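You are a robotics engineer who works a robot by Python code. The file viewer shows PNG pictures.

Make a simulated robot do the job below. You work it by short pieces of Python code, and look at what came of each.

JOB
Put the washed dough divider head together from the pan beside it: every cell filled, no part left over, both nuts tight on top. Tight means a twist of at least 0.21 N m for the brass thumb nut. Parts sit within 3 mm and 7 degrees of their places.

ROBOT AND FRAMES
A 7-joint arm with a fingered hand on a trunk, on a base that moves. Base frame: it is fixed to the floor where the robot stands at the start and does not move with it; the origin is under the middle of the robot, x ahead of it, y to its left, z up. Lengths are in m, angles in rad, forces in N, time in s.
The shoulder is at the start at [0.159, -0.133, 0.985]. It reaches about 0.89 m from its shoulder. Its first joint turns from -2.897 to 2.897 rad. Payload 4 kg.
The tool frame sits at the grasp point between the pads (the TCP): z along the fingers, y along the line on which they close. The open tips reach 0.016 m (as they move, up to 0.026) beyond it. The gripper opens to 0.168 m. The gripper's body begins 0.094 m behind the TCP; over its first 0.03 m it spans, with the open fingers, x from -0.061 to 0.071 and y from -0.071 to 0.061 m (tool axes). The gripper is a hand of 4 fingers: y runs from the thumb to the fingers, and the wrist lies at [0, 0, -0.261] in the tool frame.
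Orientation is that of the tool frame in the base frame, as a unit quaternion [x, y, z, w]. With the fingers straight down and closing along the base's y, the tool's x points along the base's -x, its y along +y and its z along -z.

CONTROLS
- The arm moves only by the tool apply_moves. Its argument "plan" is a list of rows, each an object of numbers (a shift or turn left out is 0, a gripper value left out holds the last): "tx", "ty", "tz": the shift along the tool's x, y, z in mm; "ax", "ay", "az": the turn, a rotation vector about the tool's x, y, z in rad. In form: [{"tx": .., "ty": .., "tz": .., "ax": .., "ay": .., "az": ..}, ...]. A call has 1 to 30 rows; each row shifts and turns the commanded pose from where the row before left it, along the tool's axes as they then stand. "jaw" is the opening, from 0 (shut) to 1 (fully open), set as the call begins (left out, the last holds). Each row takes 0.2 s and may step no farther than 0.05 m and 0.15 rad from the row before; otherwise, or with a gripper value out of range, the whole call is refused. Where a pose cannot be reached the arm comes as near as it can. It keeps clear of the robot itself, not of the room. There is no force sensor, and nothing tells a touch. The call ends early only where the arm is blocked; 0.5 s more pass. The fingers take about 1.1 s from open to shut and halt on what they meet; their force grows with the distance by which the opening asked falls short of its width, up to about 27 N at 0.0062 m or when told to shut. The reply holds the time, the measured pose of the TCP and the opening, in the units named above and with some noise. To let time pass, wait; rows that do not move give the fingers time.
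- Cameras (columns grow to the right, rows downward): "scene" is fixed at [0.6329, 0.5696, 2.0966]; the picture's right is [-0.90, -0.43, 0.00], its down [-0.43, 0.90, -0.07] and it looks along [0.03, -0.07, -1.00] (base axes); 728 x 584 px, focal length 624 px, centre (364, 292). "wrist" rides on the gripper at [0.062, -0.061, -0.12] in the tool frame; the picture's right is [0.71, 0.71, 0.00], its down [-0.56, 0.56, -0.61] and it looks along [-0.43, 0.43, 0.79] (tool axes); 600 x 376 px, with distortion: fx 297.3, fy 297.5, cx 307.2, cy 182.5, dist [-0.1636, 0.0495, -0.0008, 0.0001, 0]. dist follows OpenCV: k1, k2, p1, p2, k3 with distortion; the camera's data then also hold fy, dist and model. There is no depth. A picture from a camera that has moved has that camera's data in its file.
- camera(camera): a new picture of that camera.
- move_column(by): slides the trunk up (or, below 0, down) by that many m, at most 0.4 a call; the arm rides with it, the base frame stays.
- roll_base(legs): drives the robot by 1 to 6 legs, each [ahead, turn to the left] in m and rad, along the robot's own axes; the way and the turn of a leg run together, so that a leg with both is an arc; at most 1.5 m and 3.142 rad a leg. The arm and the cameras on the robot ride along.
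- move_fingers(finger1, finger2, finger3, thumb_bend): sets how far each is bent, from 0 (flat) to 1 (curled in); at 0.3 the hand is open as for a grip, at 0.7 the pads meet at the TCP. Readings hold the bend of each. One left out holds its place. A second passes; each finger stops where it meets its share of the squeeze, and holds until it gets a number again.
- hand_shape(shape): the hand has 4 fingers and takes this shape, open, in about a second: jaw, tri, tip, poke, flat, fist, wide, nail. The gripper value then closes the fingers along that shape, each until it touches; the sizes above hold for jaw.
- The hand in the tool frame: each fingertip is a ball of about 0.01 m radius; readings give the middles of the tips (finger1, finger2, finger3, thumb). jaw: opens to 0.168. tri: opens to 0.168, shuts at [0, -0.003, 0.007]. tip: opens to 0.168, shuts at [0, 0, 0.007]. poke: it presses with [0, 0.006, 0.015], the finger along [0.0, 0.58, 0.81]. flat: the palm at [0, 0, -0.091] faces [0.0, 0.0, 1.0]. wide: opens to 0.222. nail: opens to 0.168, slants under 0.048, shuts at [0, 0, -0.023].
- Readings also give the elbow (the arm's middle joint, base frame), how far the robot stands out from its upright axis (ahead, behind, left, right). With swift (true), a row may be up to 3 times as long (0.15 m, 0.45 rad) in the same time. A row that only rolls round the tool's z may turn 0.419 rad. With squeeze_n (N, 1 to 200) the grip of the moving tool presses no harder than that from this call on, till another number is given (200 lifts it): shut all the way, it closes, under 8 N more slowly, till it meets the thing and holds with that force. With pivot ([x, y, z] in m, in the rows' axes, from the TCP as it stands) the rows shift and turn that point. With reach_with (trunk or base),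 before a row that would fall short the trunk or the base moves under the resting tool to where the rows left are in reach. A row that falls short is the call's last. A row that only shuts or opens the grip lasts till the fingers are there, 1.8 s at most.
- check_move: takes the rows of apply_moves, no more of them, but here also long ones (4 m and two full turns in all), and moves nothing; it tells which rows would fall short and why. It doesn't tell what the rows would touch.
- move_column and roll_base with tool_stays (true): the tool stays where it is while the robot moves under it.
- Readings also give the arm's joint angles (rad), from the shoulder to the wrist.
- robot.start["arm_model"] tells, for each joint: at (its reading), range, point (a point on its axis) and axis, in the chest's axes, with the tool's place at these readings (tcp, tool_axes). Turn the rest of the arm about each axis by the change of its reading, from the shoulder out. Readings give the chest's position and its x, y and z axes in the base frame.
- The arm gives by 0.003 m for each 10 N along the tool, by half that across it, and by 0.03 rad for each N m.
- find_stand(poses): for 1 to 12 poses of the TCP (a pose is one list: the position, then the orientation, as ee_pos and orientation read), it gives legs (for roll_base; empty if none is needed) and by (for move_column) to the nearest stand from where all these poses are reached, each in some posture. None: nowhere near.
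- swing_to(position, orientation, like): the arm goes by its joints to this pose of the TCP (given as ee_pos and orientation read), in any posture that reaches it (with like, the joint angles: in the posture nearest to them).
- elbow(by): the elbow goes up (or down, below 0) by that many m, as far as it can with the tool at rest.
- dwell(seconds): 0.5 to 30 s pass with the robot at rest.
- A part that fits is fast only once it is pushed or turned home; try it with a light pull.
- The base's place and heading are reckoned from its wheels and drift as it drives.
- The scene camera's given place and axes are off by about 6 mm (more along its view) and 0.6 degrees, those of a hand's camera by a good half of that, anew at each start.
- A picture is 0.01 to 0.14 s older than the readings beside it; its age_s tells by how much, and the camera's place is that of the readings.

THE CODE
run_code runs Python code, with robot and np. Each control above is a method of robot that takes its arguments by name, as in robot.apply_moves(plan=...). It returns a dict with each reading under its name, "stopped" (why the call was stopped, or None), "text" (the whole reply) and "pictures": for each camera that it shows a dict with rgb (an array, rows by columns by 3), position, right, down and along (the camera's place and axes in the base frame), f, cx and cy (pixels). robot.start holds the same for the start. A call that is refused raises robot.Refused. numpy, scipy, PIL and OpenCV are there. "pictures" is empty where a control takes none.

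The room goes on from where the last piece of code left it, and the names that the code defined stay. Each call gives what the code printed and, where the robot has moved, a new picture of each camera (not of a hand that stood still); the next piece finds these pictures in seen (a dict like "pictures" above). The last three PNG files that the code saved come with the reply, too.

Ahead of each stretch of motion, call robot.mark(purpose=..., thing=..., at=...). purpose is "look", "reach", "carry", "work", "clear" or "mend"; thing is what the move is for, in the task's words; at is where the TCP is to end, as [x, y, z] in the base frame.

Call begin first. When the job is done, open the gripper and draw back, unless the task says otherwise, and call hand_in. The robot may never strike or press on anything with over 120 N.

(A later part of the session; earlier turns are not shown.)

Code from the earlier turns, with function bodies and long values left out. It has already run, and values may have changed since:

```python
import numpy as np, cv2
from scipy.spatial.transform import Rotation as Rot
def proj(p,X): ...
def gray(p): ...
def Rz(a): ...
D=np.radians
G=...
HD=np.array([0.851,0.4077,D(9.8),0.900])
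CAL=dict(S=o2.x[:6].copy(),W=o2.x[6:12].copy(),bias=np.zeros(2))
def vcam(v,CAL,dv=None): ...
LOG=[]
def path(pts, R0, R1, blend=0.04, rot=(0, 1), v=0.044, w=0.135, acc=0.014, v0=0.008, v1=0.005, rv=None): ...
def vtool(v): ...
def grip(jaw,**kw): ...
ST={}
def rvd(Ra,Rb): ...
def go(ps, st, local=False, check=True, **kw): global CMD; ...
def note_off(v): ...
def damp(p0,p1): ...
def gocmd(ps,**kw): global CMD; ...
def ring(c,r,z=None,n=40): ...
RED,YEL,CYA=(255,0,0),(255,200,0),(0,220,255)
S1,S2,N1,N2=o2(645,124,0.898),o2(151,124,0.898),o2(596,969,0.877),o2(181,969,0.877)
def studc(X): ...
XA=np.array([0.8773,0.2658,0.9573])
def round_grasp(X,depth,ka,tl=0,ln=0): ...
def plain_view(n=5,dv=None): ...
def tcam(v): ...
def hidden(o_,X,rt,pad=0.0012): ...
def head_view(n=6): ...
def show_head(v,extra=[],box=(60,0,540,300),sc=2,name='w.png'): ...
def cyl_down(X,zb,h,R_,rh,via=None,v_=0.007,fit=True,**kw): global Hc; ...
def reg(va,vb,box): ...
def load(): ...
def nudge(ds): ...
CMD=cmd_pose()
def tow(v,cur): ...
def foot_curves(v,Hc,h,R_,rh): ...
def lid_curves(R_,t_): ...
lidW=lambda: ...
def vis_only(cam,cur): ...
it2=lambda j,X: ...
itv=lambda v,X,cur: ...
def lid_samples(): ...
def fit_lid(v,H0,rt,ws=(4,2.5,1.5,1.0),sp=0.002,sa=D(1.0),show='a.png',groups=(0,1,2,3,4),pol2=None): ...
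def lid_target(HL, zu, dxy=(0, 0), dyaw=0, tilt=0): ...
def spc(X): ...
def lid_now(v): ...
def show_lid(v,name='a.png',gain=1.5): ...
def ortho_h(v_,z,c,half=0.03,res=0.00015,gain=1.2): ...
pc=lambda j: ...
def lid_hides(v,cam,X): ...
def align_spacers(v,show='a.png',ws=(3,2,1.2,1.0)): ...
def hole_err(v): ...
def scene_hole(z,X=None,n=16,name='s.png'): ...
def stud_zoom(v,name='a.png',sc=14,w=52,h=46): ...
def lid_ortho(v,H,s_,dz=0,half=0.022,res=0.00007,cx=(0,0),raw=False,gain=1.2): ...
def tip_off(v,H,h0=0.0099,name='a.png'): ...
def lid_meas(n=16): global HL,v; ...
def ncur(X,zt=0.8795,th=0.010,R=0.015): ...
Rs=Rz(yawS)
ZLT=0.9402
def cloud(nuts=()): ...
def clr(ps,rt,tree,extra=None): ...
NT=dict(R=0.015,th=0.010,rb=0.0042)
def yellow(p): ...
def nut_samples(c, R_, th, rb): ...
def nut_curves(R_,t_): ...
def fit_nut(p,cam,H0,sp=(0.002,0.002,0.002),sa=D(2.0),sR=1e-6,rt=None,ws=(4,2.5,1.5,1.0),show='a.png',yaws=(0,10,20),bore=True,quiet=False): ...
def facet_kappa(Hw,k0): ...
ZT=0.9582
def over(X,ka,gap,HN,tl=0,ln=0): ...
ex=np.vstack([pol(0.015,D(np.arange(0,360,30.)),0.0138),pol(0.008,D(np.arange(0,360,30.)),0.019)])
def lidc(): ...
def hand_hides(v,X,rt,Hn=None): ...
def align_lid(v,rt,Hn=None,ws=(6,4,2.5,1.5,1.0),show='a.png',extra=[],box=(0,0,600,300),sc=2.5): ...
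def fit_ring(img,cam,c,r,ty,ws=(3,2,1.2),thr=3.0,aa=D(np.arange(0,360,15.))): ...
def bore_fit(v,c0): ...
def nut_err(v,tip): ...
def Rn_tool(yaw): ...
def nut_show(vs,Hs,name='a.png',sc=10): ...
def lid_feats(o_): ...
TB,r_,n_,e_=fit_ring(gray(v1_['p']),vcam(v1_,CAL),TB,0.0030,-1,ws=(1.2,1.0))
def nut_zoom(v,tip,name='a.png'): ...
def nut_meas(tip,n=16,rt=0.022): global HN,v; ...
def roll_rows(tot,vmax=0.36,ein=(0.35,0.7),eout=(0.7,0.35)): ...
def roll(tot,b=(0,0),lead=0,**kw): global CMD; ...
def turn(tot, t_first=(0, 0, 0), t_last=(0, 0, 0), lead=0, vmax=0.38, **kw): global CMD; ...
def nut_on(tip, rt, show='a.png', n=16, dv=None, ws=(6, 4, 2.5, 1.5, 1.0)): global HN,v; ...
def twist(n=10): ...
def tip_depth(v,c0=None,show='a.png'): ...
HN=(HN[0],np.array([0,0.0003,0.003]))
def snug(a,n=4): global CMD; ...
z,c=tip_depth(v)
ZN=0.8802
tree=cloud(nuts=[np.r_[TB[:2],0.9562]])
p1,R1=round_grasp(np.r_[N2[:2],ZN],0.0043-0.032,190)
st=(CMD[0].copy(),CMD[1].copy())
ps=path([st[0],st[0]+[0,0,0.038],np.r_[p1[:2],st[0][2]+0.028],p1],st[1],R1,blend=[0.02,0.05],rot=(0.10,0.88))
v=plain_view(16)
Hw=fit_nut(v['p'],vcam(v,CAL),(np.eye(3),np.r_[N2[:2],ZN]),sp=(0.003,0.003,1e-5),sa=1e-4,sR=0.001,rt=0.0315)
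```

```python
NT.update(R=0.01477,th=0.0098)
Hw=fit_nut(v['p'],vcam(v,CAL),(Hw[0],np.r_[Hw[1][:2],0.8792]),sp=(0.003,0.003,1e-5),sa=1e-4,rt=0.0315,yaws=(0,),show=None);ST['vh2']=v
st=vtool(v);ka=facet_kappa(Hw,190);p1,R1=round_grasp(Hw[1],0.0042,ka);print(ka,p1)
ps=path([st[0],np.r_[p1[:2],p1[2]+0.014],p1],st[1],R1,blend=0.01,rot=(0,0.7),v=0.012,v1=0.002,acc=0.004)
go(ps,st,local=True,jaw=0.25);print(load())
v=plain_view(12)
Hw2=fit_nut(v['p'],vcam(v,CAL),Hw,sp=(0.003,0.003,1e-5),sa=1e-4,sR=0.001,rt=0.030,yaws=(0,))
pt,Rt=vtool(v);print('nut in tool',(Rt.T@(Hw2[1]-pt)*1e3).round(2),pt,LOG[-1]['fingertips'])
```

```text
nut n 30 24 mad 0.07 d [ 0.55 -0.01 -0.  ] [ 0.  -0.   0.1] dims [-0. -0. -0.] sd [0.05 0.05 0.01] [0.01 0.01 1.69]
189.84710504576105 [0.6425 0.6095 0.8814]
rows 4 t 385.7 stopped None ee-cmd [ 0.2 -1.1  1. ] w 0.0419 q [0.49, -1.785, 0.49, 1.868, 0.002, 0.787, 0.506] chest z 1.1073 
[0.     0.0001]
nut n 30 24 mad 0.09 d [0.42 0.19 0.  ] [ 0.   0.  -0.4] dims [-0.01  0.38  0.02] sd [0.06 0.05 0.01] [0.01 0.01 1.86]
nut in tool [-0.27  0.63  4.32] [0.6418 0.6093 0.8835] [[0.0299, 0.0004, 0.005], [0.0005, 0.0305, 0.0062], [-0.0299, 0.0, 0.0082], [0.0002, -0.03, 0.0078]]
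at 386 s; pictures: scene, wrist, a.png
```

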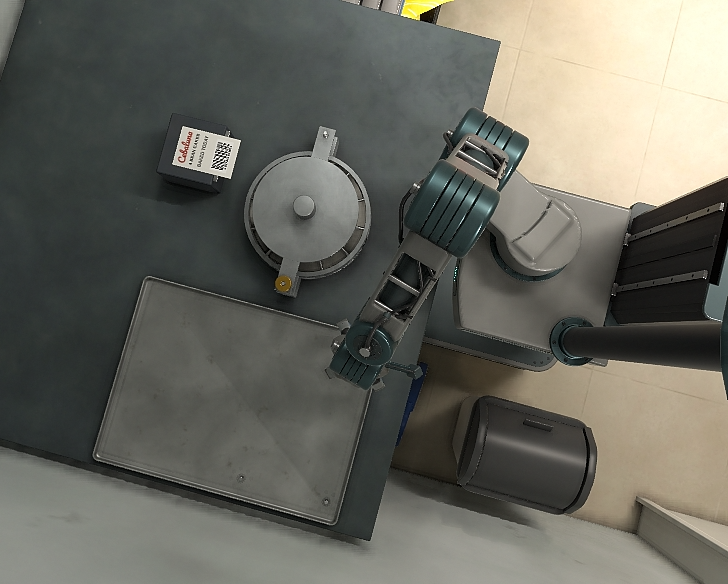

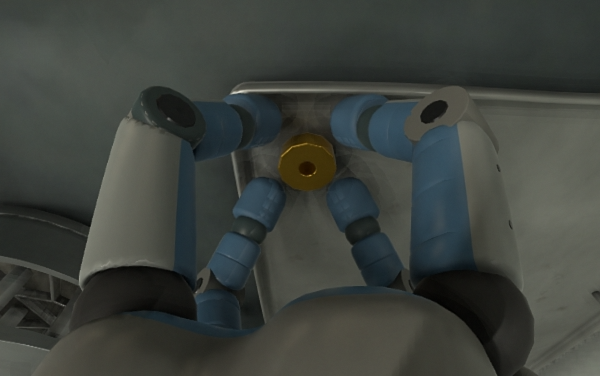

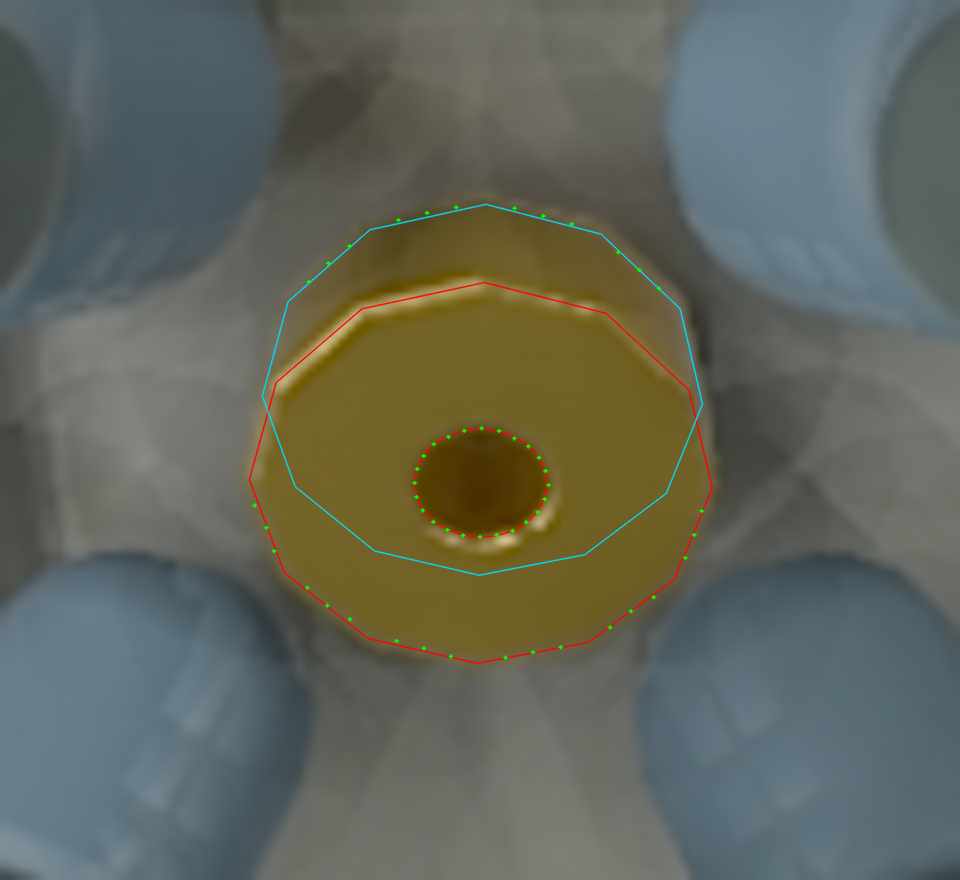

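```python
nudge([(0.2,0,-1.7)]);print(load())
v=plain_view(8)
Hw3=fit_nut(v['p'],vcam(v,CAL),Hw2,sp=(0.003,0.003,1e-5),sa=1e-4,sR=0.001,rt=0.030,yaws=(0,),show=None)
pt,Rt=vtool(v);nt=Rt.T@(Hw3[1]-pt);print('nut in tool',(nt*1e3).round(2),pt);ST['vpre2']=v
if nt[2]<0.0036 and np.hypot(*nt[:2])<0.0025:
    grip(0.0,squeeze_n=27);print(load())
    v=plain_view(12);ST['vgrip2']=v;HN=(Rn_tool(45),bore_fit(v,np.r_[0,0,nt[2]]))
    NT['R']=0.015;nut_show([ST['vgrip'],v],[(Rn_tool(45),bore_fit(ST['vgrip'],np.array([0.0015,-0.0005,0.0022]))),HN])
```

```text
rows 1 t 386.3 stopped None ee-cmd [ 0.6 -0.4  1.6] w 0.0419 q [0.49, -1.785, 0.494, 1.868, 0.002, 0.782, 0.506] chest z 1.1073 
[0.     0.0001]
nut n 32 24 mad 0.10 d [-1.1   0.71 -0.  ] [0.  0.  0.8] dims [-0.08  0.5   0.  ] sd [0.06 0.05 0.01] [0.01 0.01 1.98]
nut in tool [-0.13  0.46  2.7 ] [0.6408 0.6099 0.8819]
t 387.4 w 0.026 tips [[0.0216, 0.0005, 0.006], [-0.0001, 0.023, 0.0077], [-0.0222, 0.0001, 0.0065], [0.0001, -0.0207, 0.0056]] bend [0.64, 0.64, 0.64, 0.64] None
[0.     0.0001]
bore [0.3  0.03 2.7 ] r 4.20 24 0.07
bore [ 1.62 -0.59  2.2 ] r 4.21 24 0.08
at 387 s; pictures: scene, wrist, a.png
```

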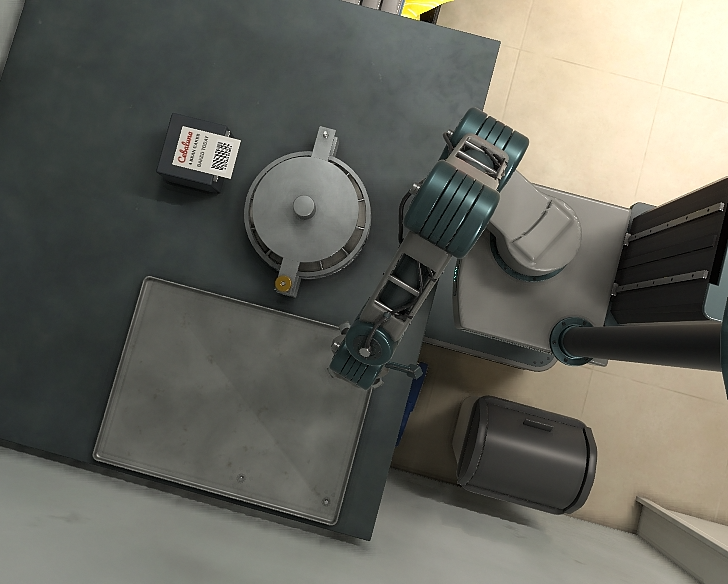

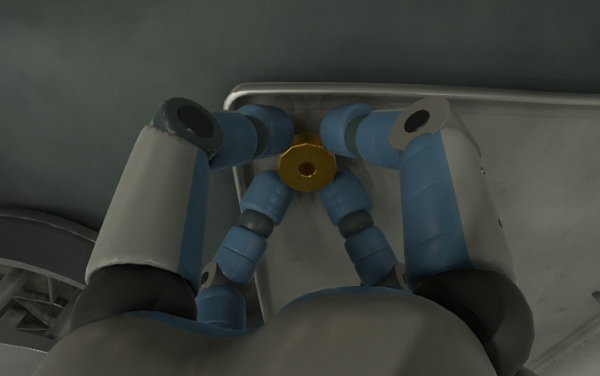

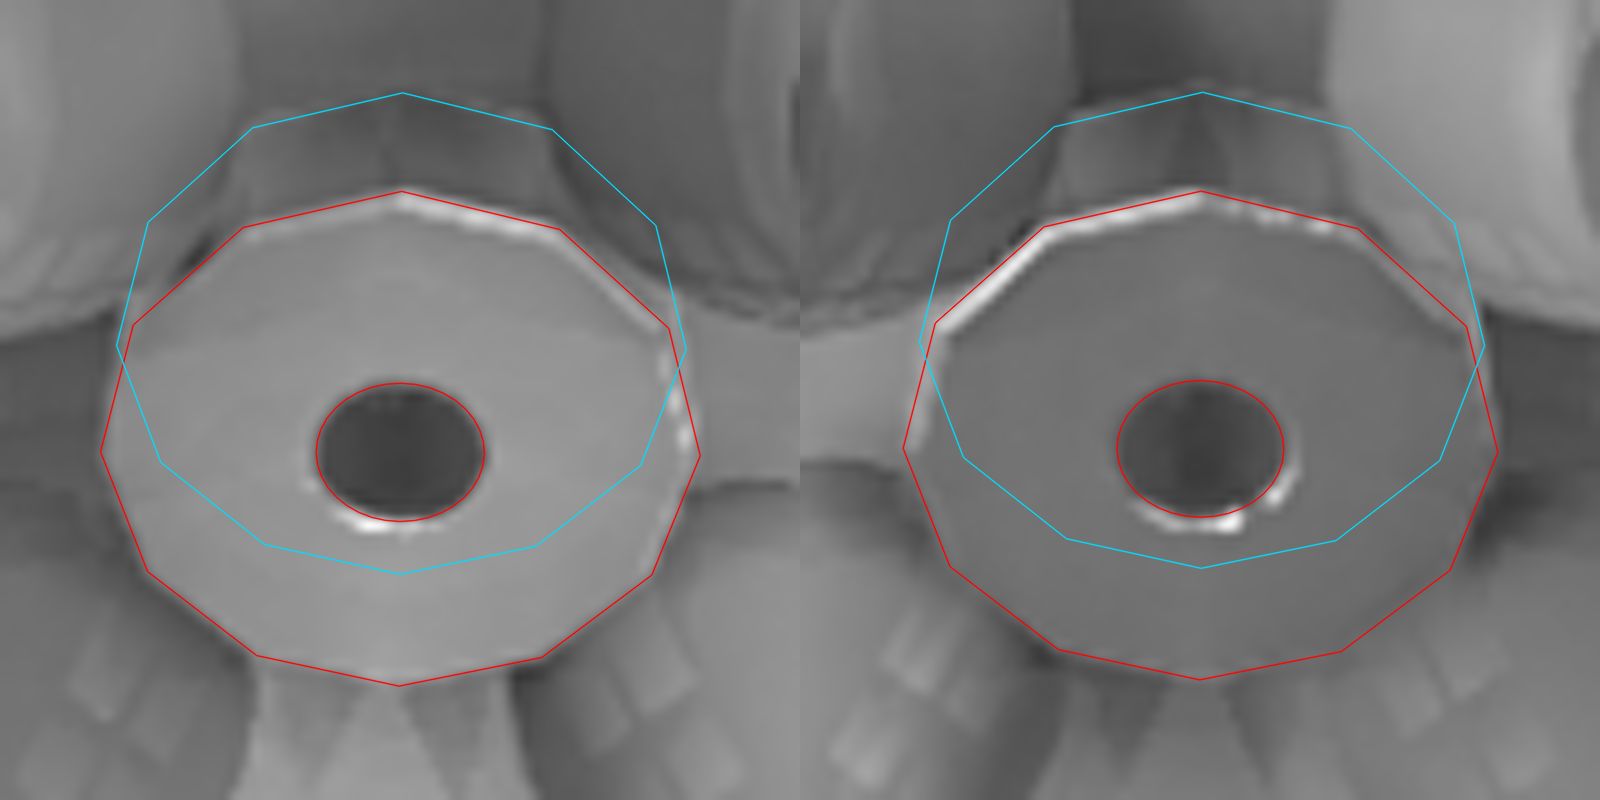

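```python
def kap(R): return (np.degrees(np.arctan2(R[1,0],R[0,0]))+45)%360
L_=LOG[153];k_=kap(Rot.from_quat(L_['orientation']).as_matrix());kA=k_+np.degrees(L_['joint angles'][6]+2.70);print(k_,L_['joint angles'],kA)
HNb=0.016;HN=(HN[0],bore_fit(v,np.r_[HN[1][:2],0.0025]))
st=vtool(v);p1,R1=over(XA,kA,0.028,HN)
ps=path([st[0],np.r_[st[0][:2],p1[2]+0.012],np.r_[p1[:2]+(st[0]-p1)[:2]*0.15,p1[2]+0.010],p1],st[1],R1,blend=[0.08,0.04],rot=(0.06,0.97),v=0.044,v0=0.005)
print(len(ps),(clr(ps,0.0235,tree,ex)*1e3).round(0),p1,np.degrees(rvd(R1,st[1])))
assert clr(ps,0.0235,tree,ex).min()>0.015
robot.mark(purpose='carry',thing='brass thumb nut',at=[0.8773,0.2658,0.9635])
go(ps,st);print(load(),LOG[-1]['fingertips'])
v=plain_view(16);ST['vh3']=v;HN=(HN[0],bore_fit(v,HN[1]))
align_lid(v,0.022,HN,extra=studc(XA)[:3])
```

```text
125.0695087960742 [1.204, -1.391, 0.288, 2.0, 0.01, 0.78, 0.527] 309.96298928479086
bore [ 0.4  -0.07  2.5 ] r 4.19 24 0.06
20 [115. 117. 124. 127. 123. 112. 100.  89.  73.  63.  58.  56.  46.  38.  31.  32.  44.  39.  29.  28.] [0.8773 0.2662 1.0047] [  0.0524  -0.0115 119.9064]
rows 20 t 391.9 stopped None ee-cmd [-3.1 -0.7 -1.8] w 0.026 q [1.038, -1.196, 0.124, 1.92, -0.003, 1.096, -2.721] chest z 1.1073 
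[0.     0.0001] [[0.0201, -0.0003, 0.0054], [-0.0001, 0.023, 0.0077], [-0.0214, -0.0004, 0.007], [-0.0003, -0.0204, 0.006]]
bore [-0.28  1.64  2.5 ] r 4.30 24 0.10
n 30 mad 0.05 dv [ 0.5 -1.5  0.3 -0.2  0.   2.5] sd [0.43 0.6  1.18 1.94 1.95 3.67]
at 392 s; pictures: scene, wrist, a.png
```

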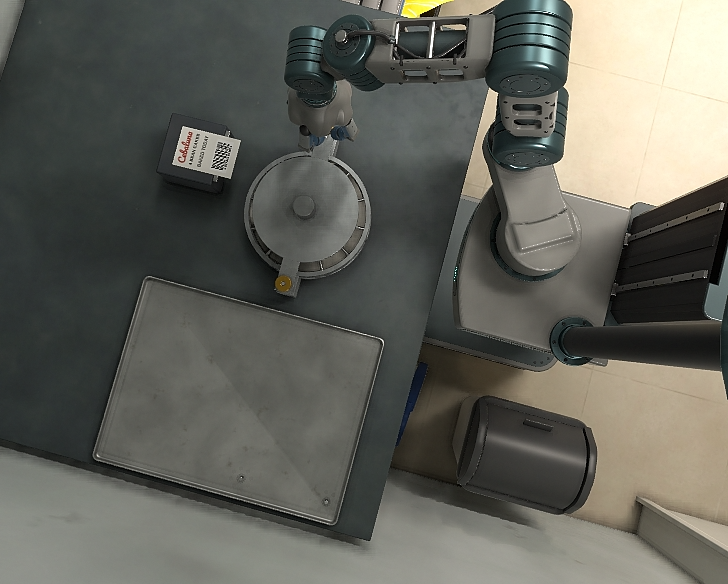

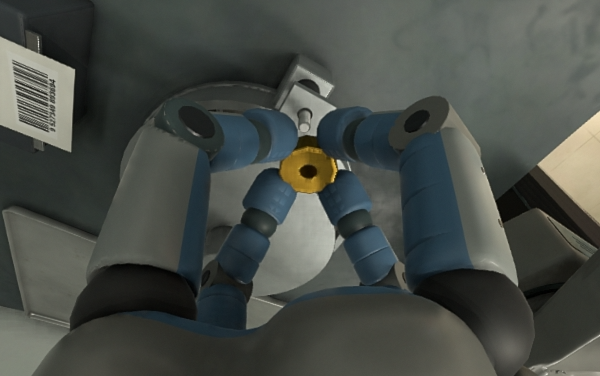

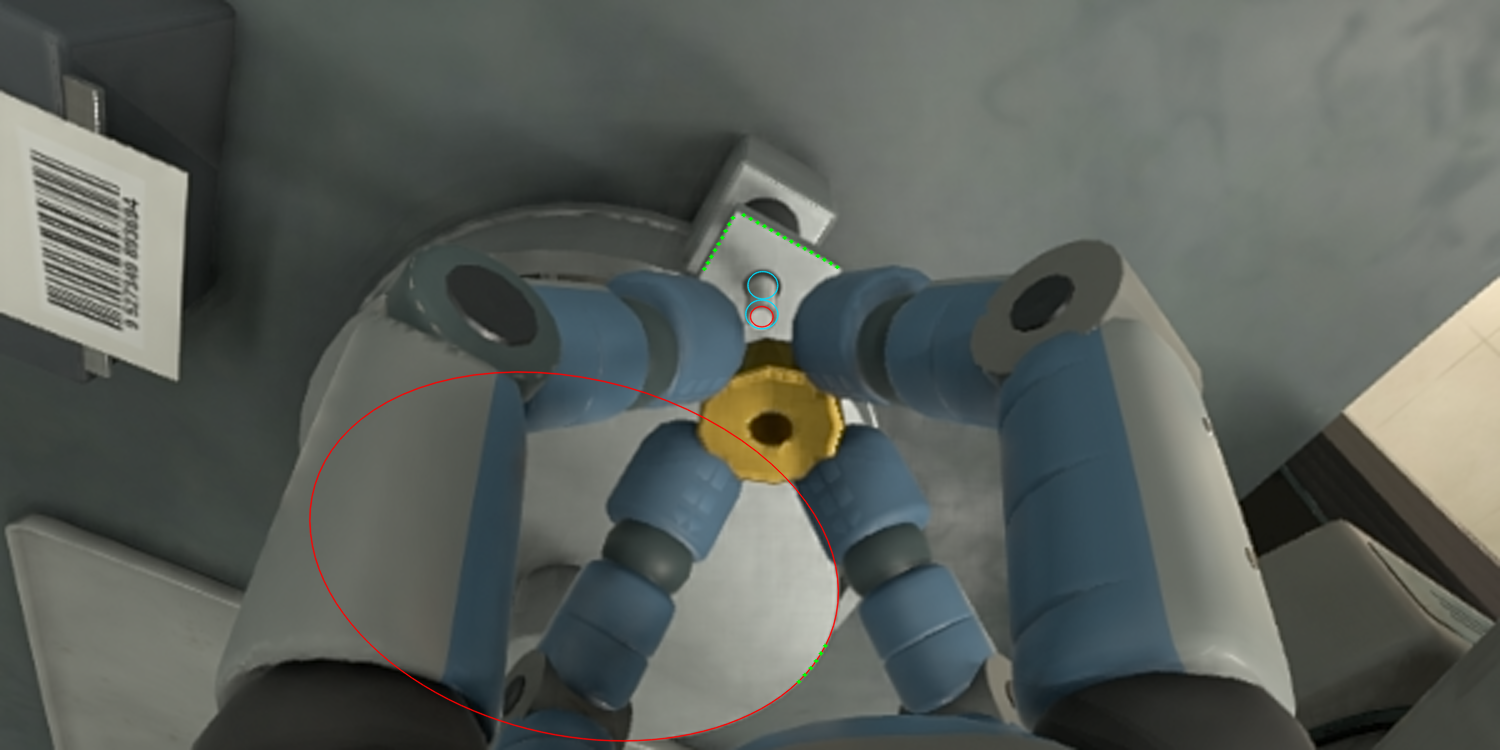

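```python
def hand_hides(v,X,rt,Hn=None):
    pt,Rt=vtool(v);Xt=(X-pt)@Rt;cam=tcam(v);o_=cam['position'];h=hidden(o_,Xt,rt,0.0025);u=proj(cam,Xt)
    lim=np.interp(u[:,0],[0,90,190,200,255,285,330,400,420,600],[300,265,265,315,325,300,282,282,262,290])
    h|=(u[:,1]>lim)|(u[:,1]<4)|(u[:,0]<4)|(u[:,0]>596);d=Xt-o_;h|=(d@cam['along'])/np.linalg.norm(d,axis=1)<0.55
    if Hn is not None:
        for dz in (0,0.005,0.010):
            z=Hn[1][2]+dz;q=o_+d*((z-o_[2])/d[:,2])[:,None];h|=np.linalg.norm(q[:,:2]-Hn[1][:2],axis=1)<0.0165
    return h
align_lid(v,0.022,HN,ws=(2.5,1.5,1.0),extra=studc(XA)[:3]+spc(XA)+[(ring(np.r_[HD[:2],0],G['Rout'],HD[3]+G['zr']),YEL)],box=(100,40,450,330),sc=4,show='b.png')
TA,r_,n_,e_=fit_ring(gray(v['p']),vcam(v,CAL),np.r_[XA[:2],ZT],0.0030,-1,ws=(1.5,1.2,1.0));print(TA,r_,n_,e_,(Rs.T@(TA-np.r_[XA[:2],ZT])*1e3).round(2))
e=nut_err(v,TA)
nut_show([ST['vgrip2'],v],[(Rn_tool(45),np.array([0.0004,-0.00007,0.0025])),HN])
```

```text
n 46 mad 0.06 dv [ 0.5 -1.3 -0.  -0.4 -0.1  3.7] sd [0.41 0.39 0.83 1.86 1.93 2.54]
[0.8773 0.2661 0.9582] 0.0028209542957589235 24 0.08914402946125043 [0.1  0.33 0.  ]
nut bottom - tip (x,y,z) mm [-4.02  0.4  26.26] tilt deg [0.04 0.11]
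at 392 s; pictures: b.png, a.png
```

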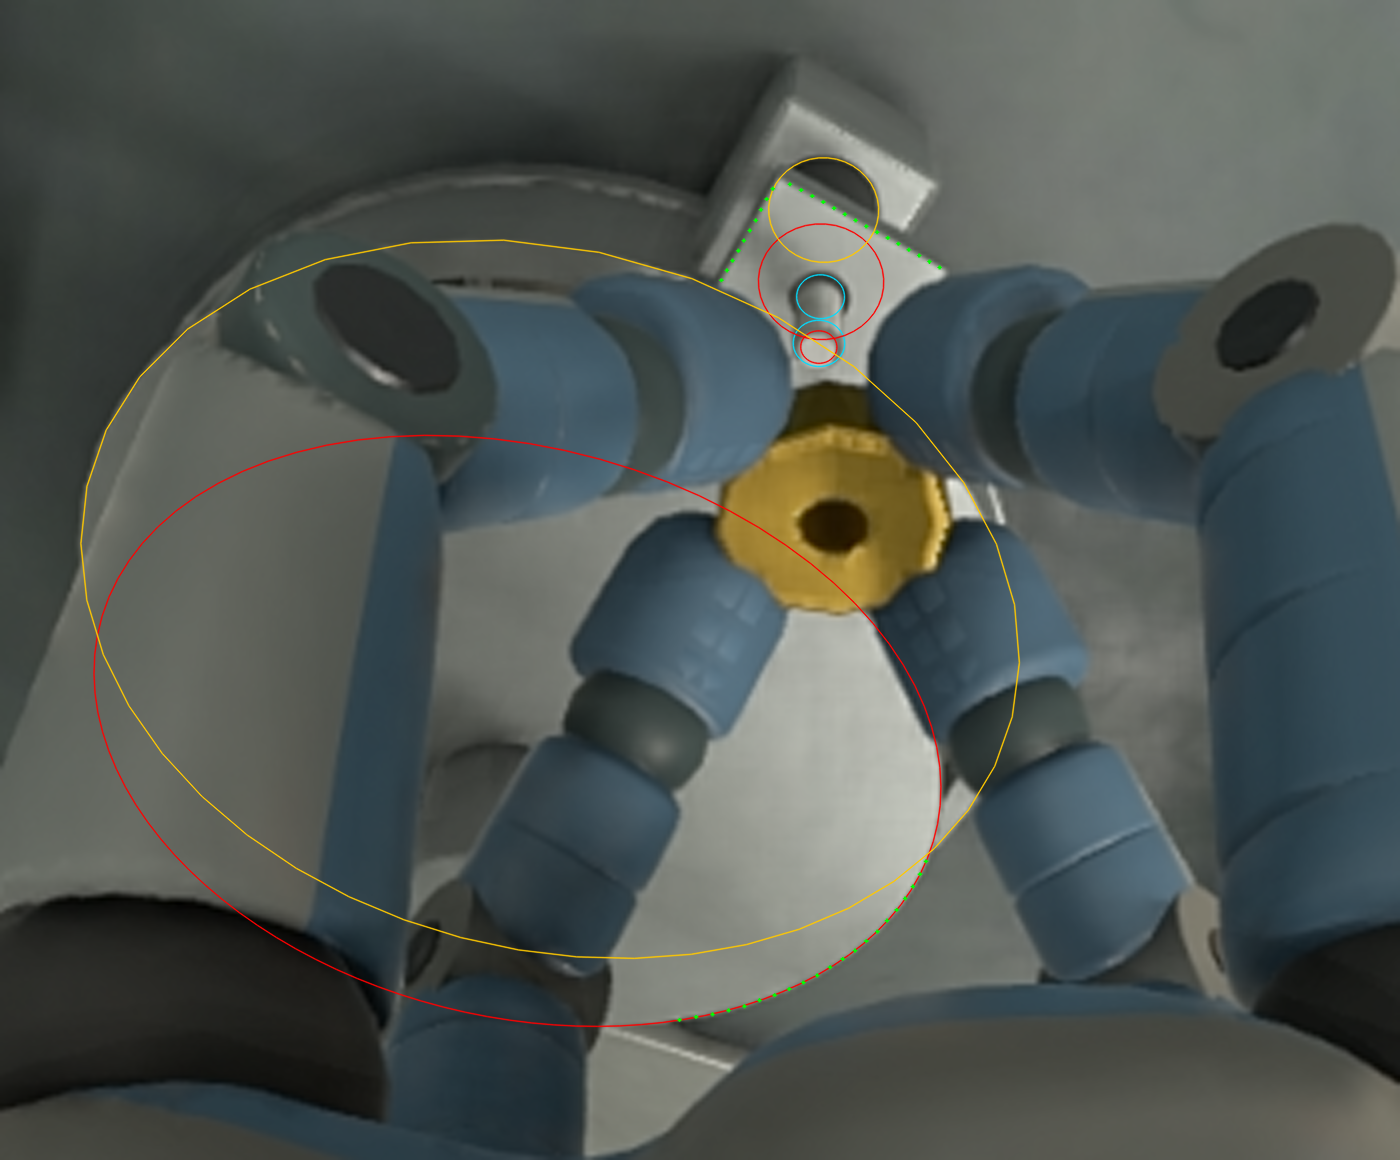

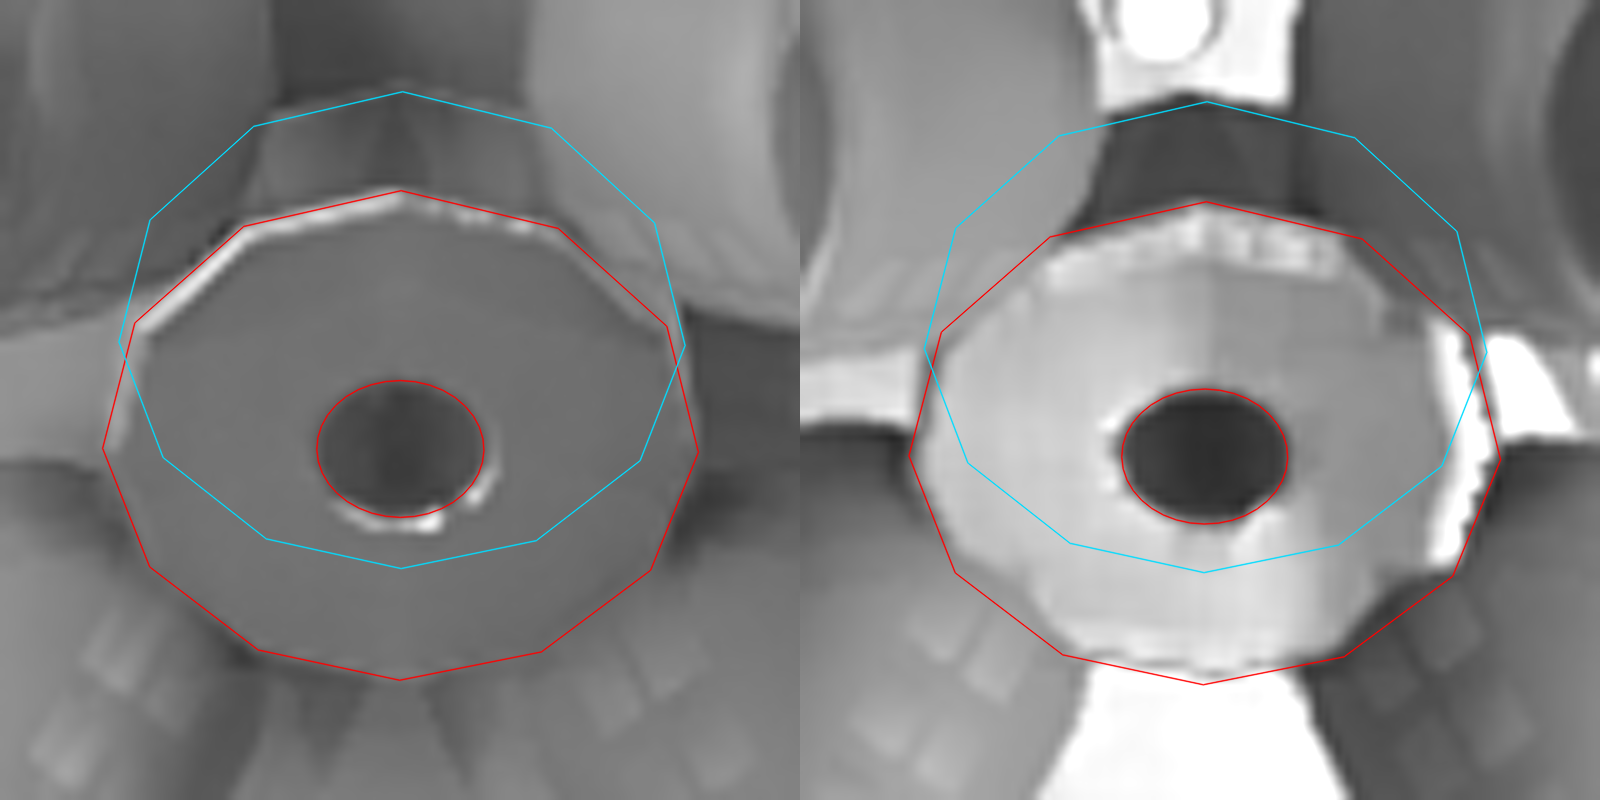

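```python
st=vtool(v);note_off(v);R1=st[1];p1=np.r_[TA[:2],ZT+0.003+HNb]-R1@HN[1];p1=damp(st[0],p1)
ps=path([st[0],np.r_[p1[:2],p1[2]+0.012],p1],st[1],R1,blend=0.01,v=0.012,v1=0.002,acc=0.004)
go(ps,st,local=True);print(load(),LOG[-1]['fingertips'])
v=plain_view(16,dv=v['dv']);HN=(HN[0],bore_fit(v,HN[1]))
align_lid(v,0.022,HN,extra=[(ring(TA,0.004,ZLT),CYA)]+spc(XA),box=(100,40,450,330),sc=3.5,show='b.png');e=nut_err(v,TA);nut_zoom(v,TA)
```

```text
act-cmd [-0.5 -1.4 -2.9] [ 1.2 -0.4  1.9]
rows 4 t 393.2 stopped None ee-cmd [-0.3 -2.3 -0.9] w 0.0252 q [1.117, -1.283, 0.213, 1.89, 0.0, 1.035, -2.716] chest z 1.1092 
[ 0.     -0.0001] [[0.0209, 0.0002, 0.0055], [-0.0004, 0.0217, 0.0066], [-0.0214, -0.0004, 0.007], [-0.0003, -0.0204, 0.006]]
bore [-0.24  1.06  2.5 ] r 4.31 24 0.10
n 21 mad 0.04 dv [ 0.7 -0.5  0.5  0.  -0.   0.1] sd [0.47 0.51 0.78 1.96 1.96 2.57]
nut bottom - tip (x,y,z) mm [ 0.77 -0.55  5.11] tilt deg [ 0.21 -0.05]
at 393 s; pictures: scene, wrist, b.png, a.png
```

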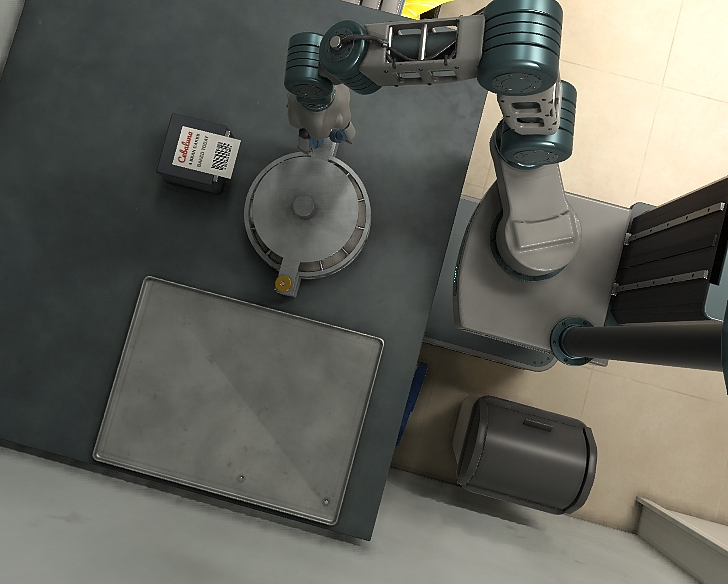

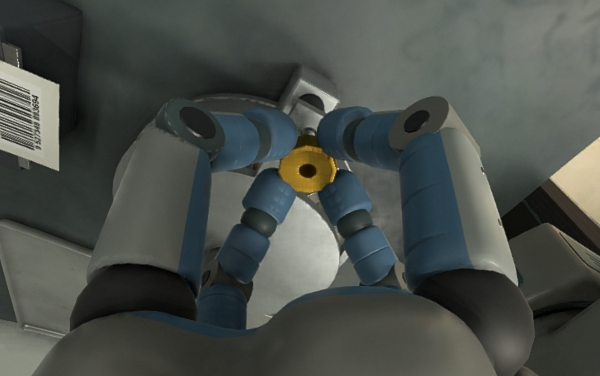

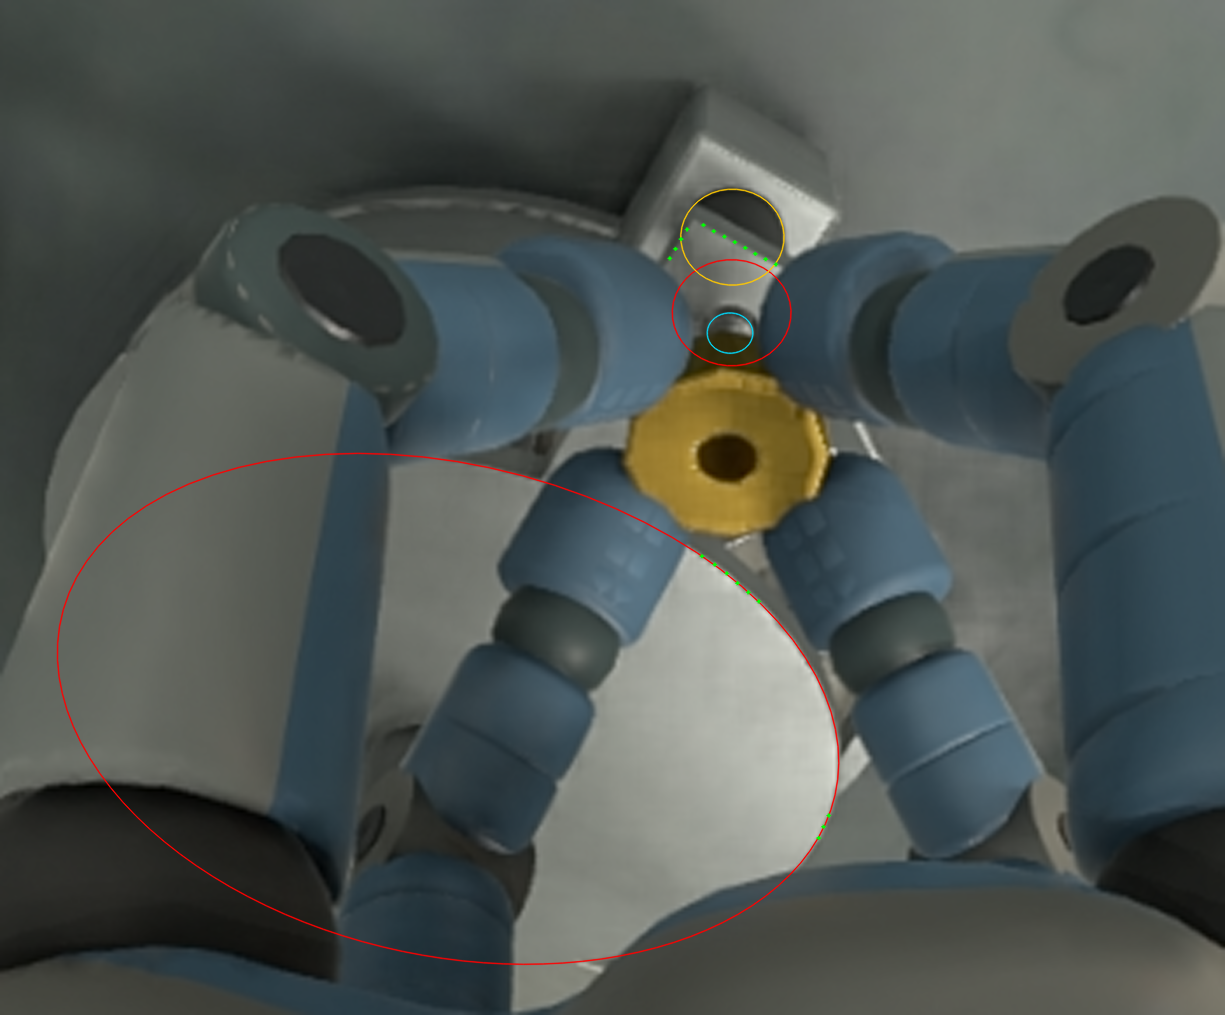

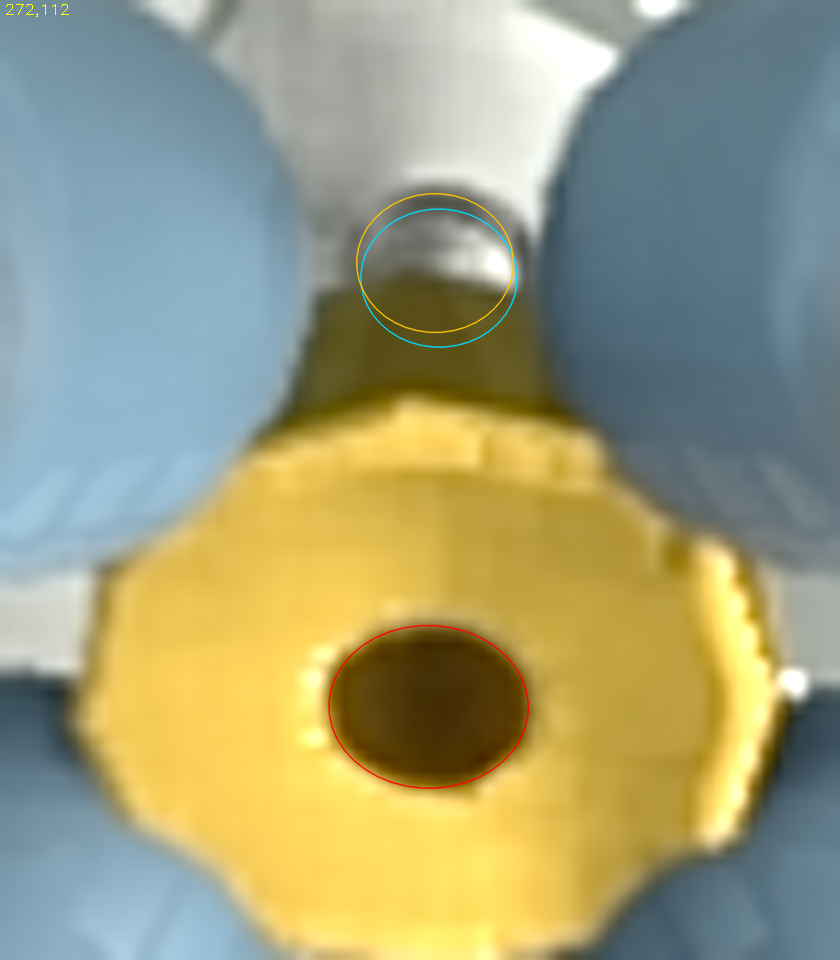

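```python
nudge([(-0.4,0.3,-1.2),(-0.6,0.45,-3.2),(-0.6,0.45,-5.2),(-0.6,0.45,-6.9),(-0.6,0.45,-8.0)]);print(load(),LOG[-1]['fingertips'])
e=nut_meas(TA)
```

```text
rows 5 t 394.7 stopped None ee-cmd [-0.7 -0.9 -0.3] w 0.0255 q [1.119, -1.285, 0.223, 1.904, -0.002, 1.012, -2.712] chest z 1.1092 
[0. 0.] [[0.0209, 0.0002, 0.0055], [-0.0004, 0.0217, 0.0066], [-0.0214, -0.0004, 0.007], [-0.0003, -0.0204, 0.006]]
bore [-0.28  1.01  2.5 ] r 4.32 24 0.10
n 20 mad 0.09 dv [ 0.6 -0.7  0.6  0.   0.   2.1] sd [0.5  0.53 0.76 1.96 1.96 2.57]
nut bottom - tip (x,y,z) mm [-0.22  0.17 -1.84] tilt deg [0.14 0.03]
at 395 s; pictures: scene, wrist, a.png
```

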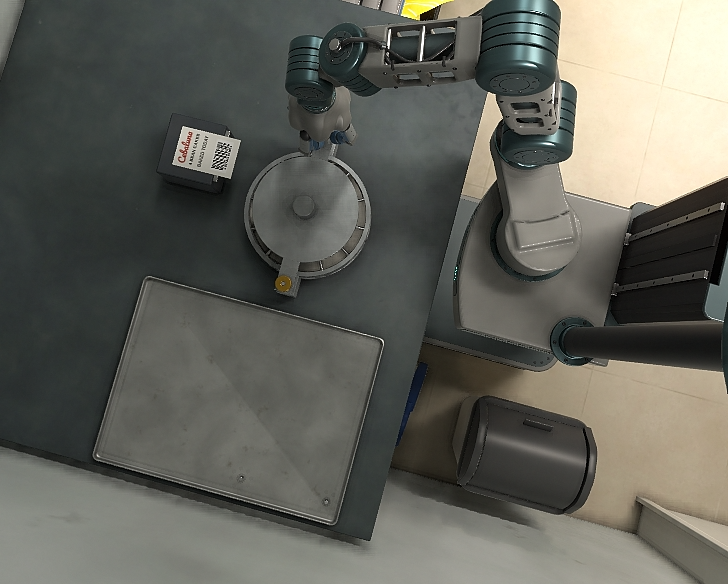

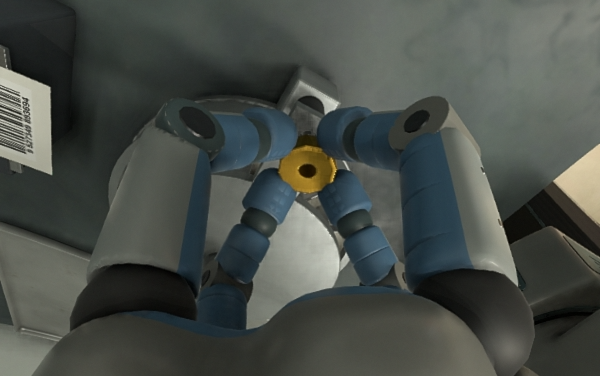

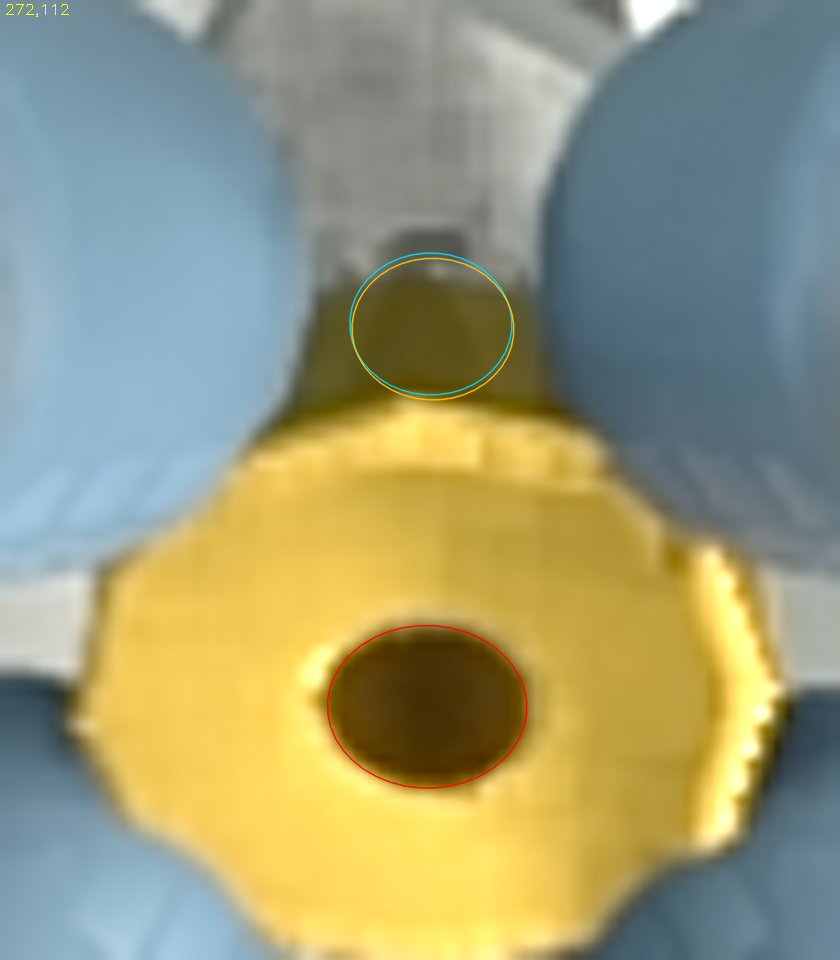

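```python
nudge([(0,0,-2),(0,0,-4.6),(0,0,-7.4),(0,0,-9.8),(0,0,-11.4),(0,0,-12.2)]);print(load(),LOG[-1]['fingertips'])
e=nut_meas(TA);ST['w0']=v
```

```text
rows 6 t 396.4 stopped None ee-cmd [-0.9 -1.4  0.8] w 0.0252 q [1.119, -1.285, 0.244, 1.92, -0.003, 0.976, -2.71] chest z 1.1093 
[-0.0005  0.0001] [[0.0205, 0.0, 0.0045], [-0.0004, 0.0217, 0.0066], [-0.02, -0.0002, 0.0062], [-0.0003, -0.0204, 0.006]]
bore [-0.25  1.1   2.5 ] r 4.38 18 0.13
n 21 mad 0.17 dv [-1.1 -0.7  0.1 -0.1  0.1 -1.4] sd [0.59 0.7  0.91 1.97 1.97 3.27]
nut bottom - tip (x,y,z) mm [ -1.28   0.7  -13.72] tilt deg [0.13 0.06]
at 396 s; pictures: scene, wrist, a.png
```

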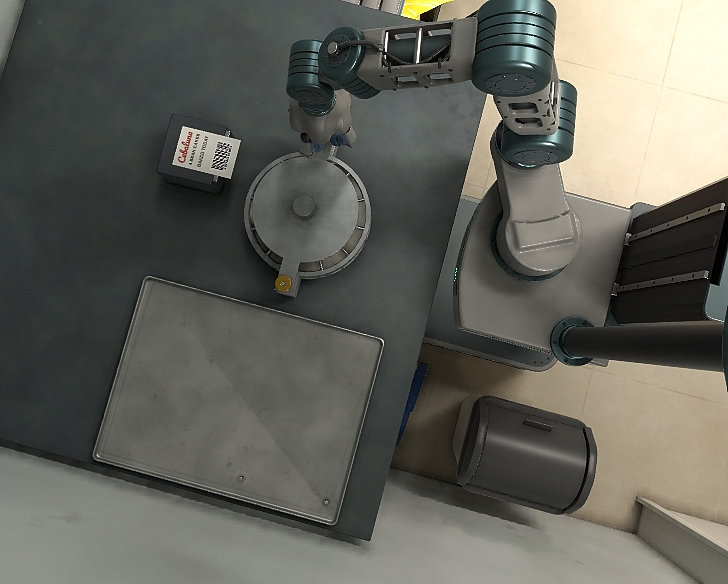

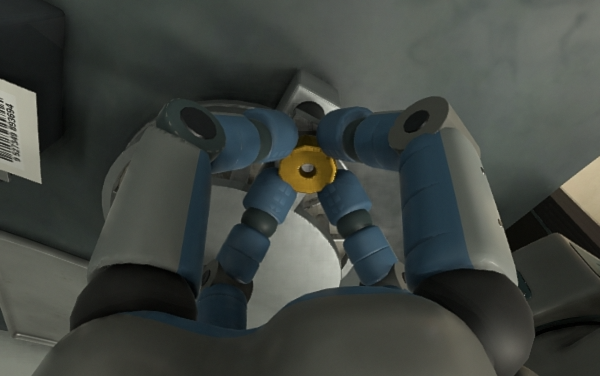

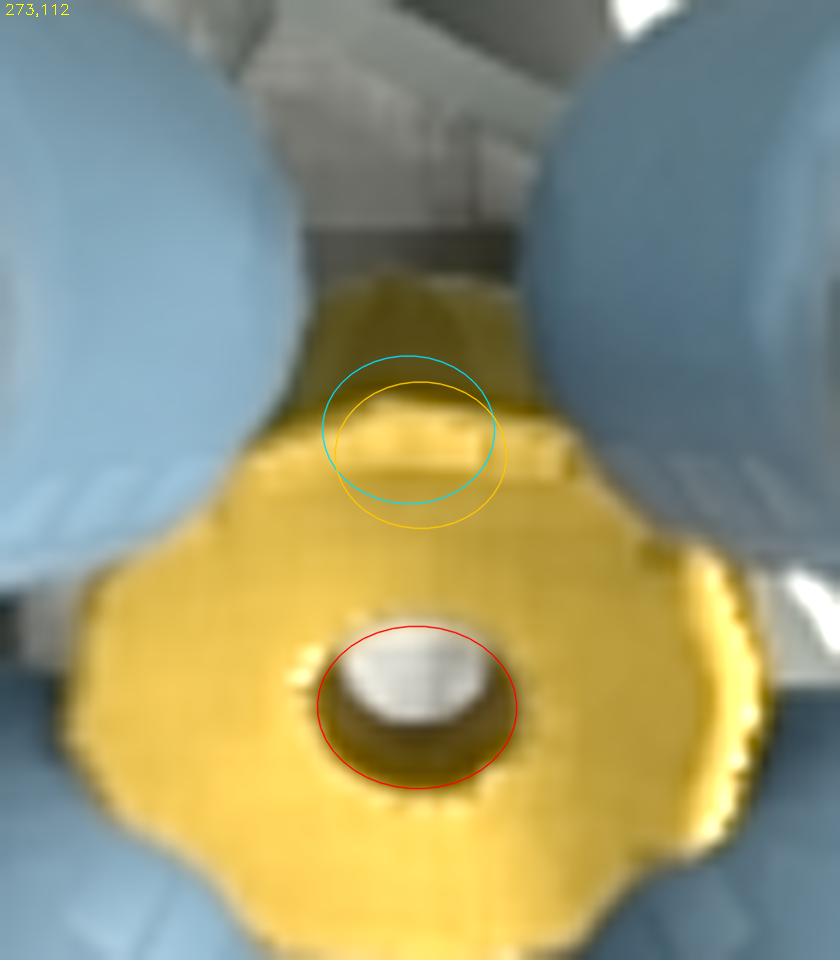

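```python
robot.mark(purpose='work',thing='brass thumb nut',at=[0.8773,0.2661,0.960])
q7=LOG[-1]['joint angles'][6];turn(2.98-q7,t_first=(0,0,-0.2));twist(2)
v=plain_view(16);ST['w1']=v;HN=(HN[0],np.array([0.0005,0.0003,0.001]));z,c=tip_depth(v,show='b.png')
print(z)
```

```text
rows 17 t 400.4 stopped None ee-cmd [-2.4  0.2  0.3] rot [-3.6 -4.7  0.8] w 0.0252 q [0.705, -0.766, 0.049, 2.176, -0.003, 0.922, 2.873] load [-0.0004  0.0001] tips [[0.0205, 0.0, 0.0045], [-0.0004, 0.0203, 0.0058], [-0.02, -0.0002, 0.0062], [-0.0003, -0.0204, 0.006]] 
lag about z mrad 2.5 +- 0.0
tip under the top mm 2.49 bore [ 0.74 -0.65  1.  ] r 4.44 2.87 19 21
0.002485190729472426
at 400 s; pictures: scene, wrist, b.png
```

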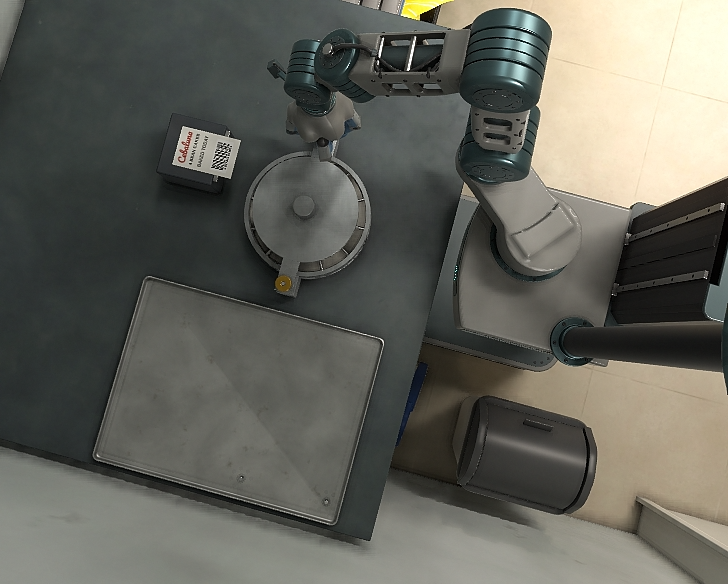

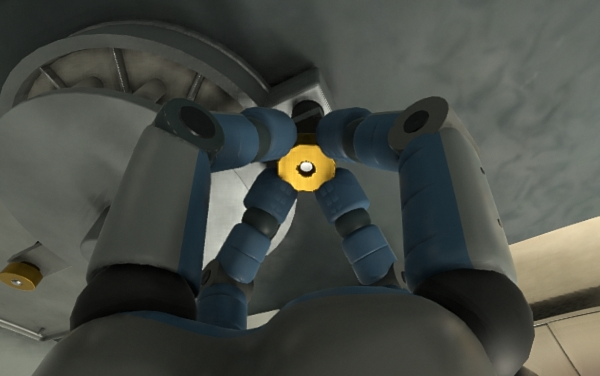

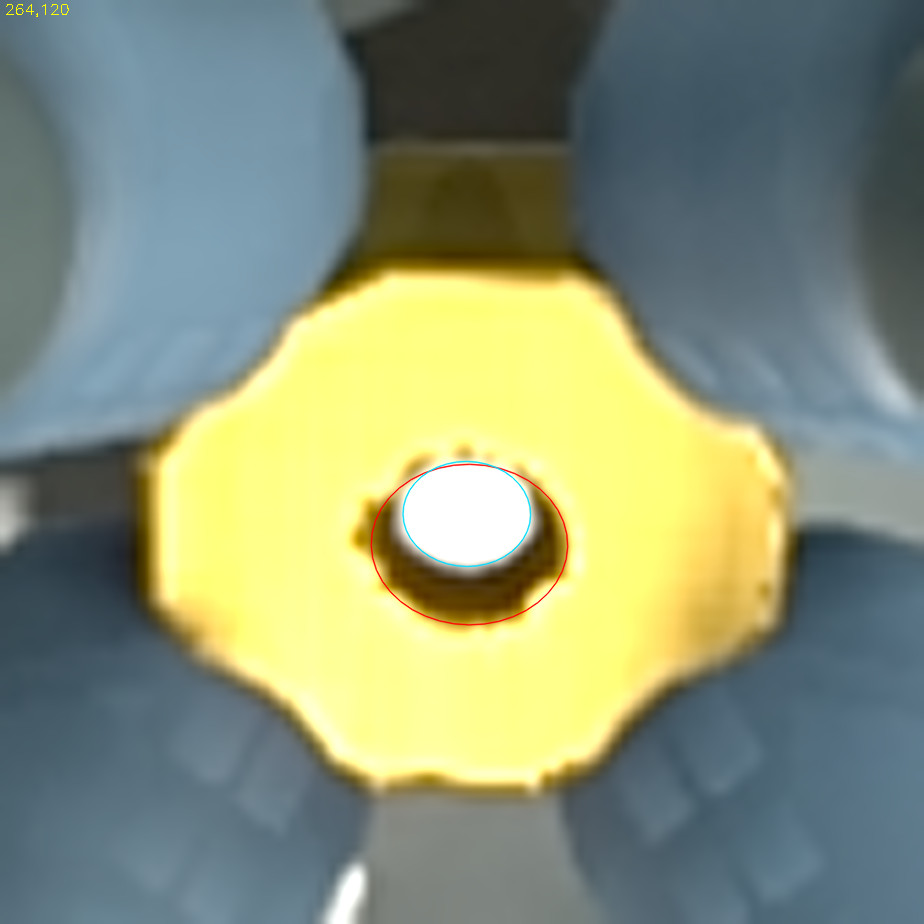

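```python
turn(-D(324),t_first=(0,0,1.0),lead=1,jaw=0.25)
nut_on.z=0.9607;top=nut_on(TA,0.030,show=None);ST['w1b']=v;z,c=tip_depth(v)
```

```text
rows 18 t 405.0 stopped None ee-cmd [-1.1 -3.   1.2] rot [-6.  -1.8  1.7] w 0.0435 q [1.103, -1.258, 0.237, 1.923, -0.009, 0.984, -2.681] load [-0.0001 -0.0001] tips [[0.0296, 0.0004, 0.007], [0.0, 0.0317, 0.0062], [-0.0302, 0.0002, 0.0063], [-0.0002, -0.0316, 0.0058]] 
n 40 mad 0.15 dv [ 0.  -1.3  0.9 -0.2 -0.   2.3] sd [0.5  0.46 0.7  1.96 1.96 3.02]
nut top - tip mm [-0.25 -0.2   3.03] in tool [-1.39  2.06  3.88] tcp - stud [ 1.63 -1.83  6.91] r 4.42 n 21
tip under the top mm 2.15 bore [-1.38  2.05  3.88] r 4.41 2.90 21 19
at 405 s; pictures: scene, wrist, a.png
```

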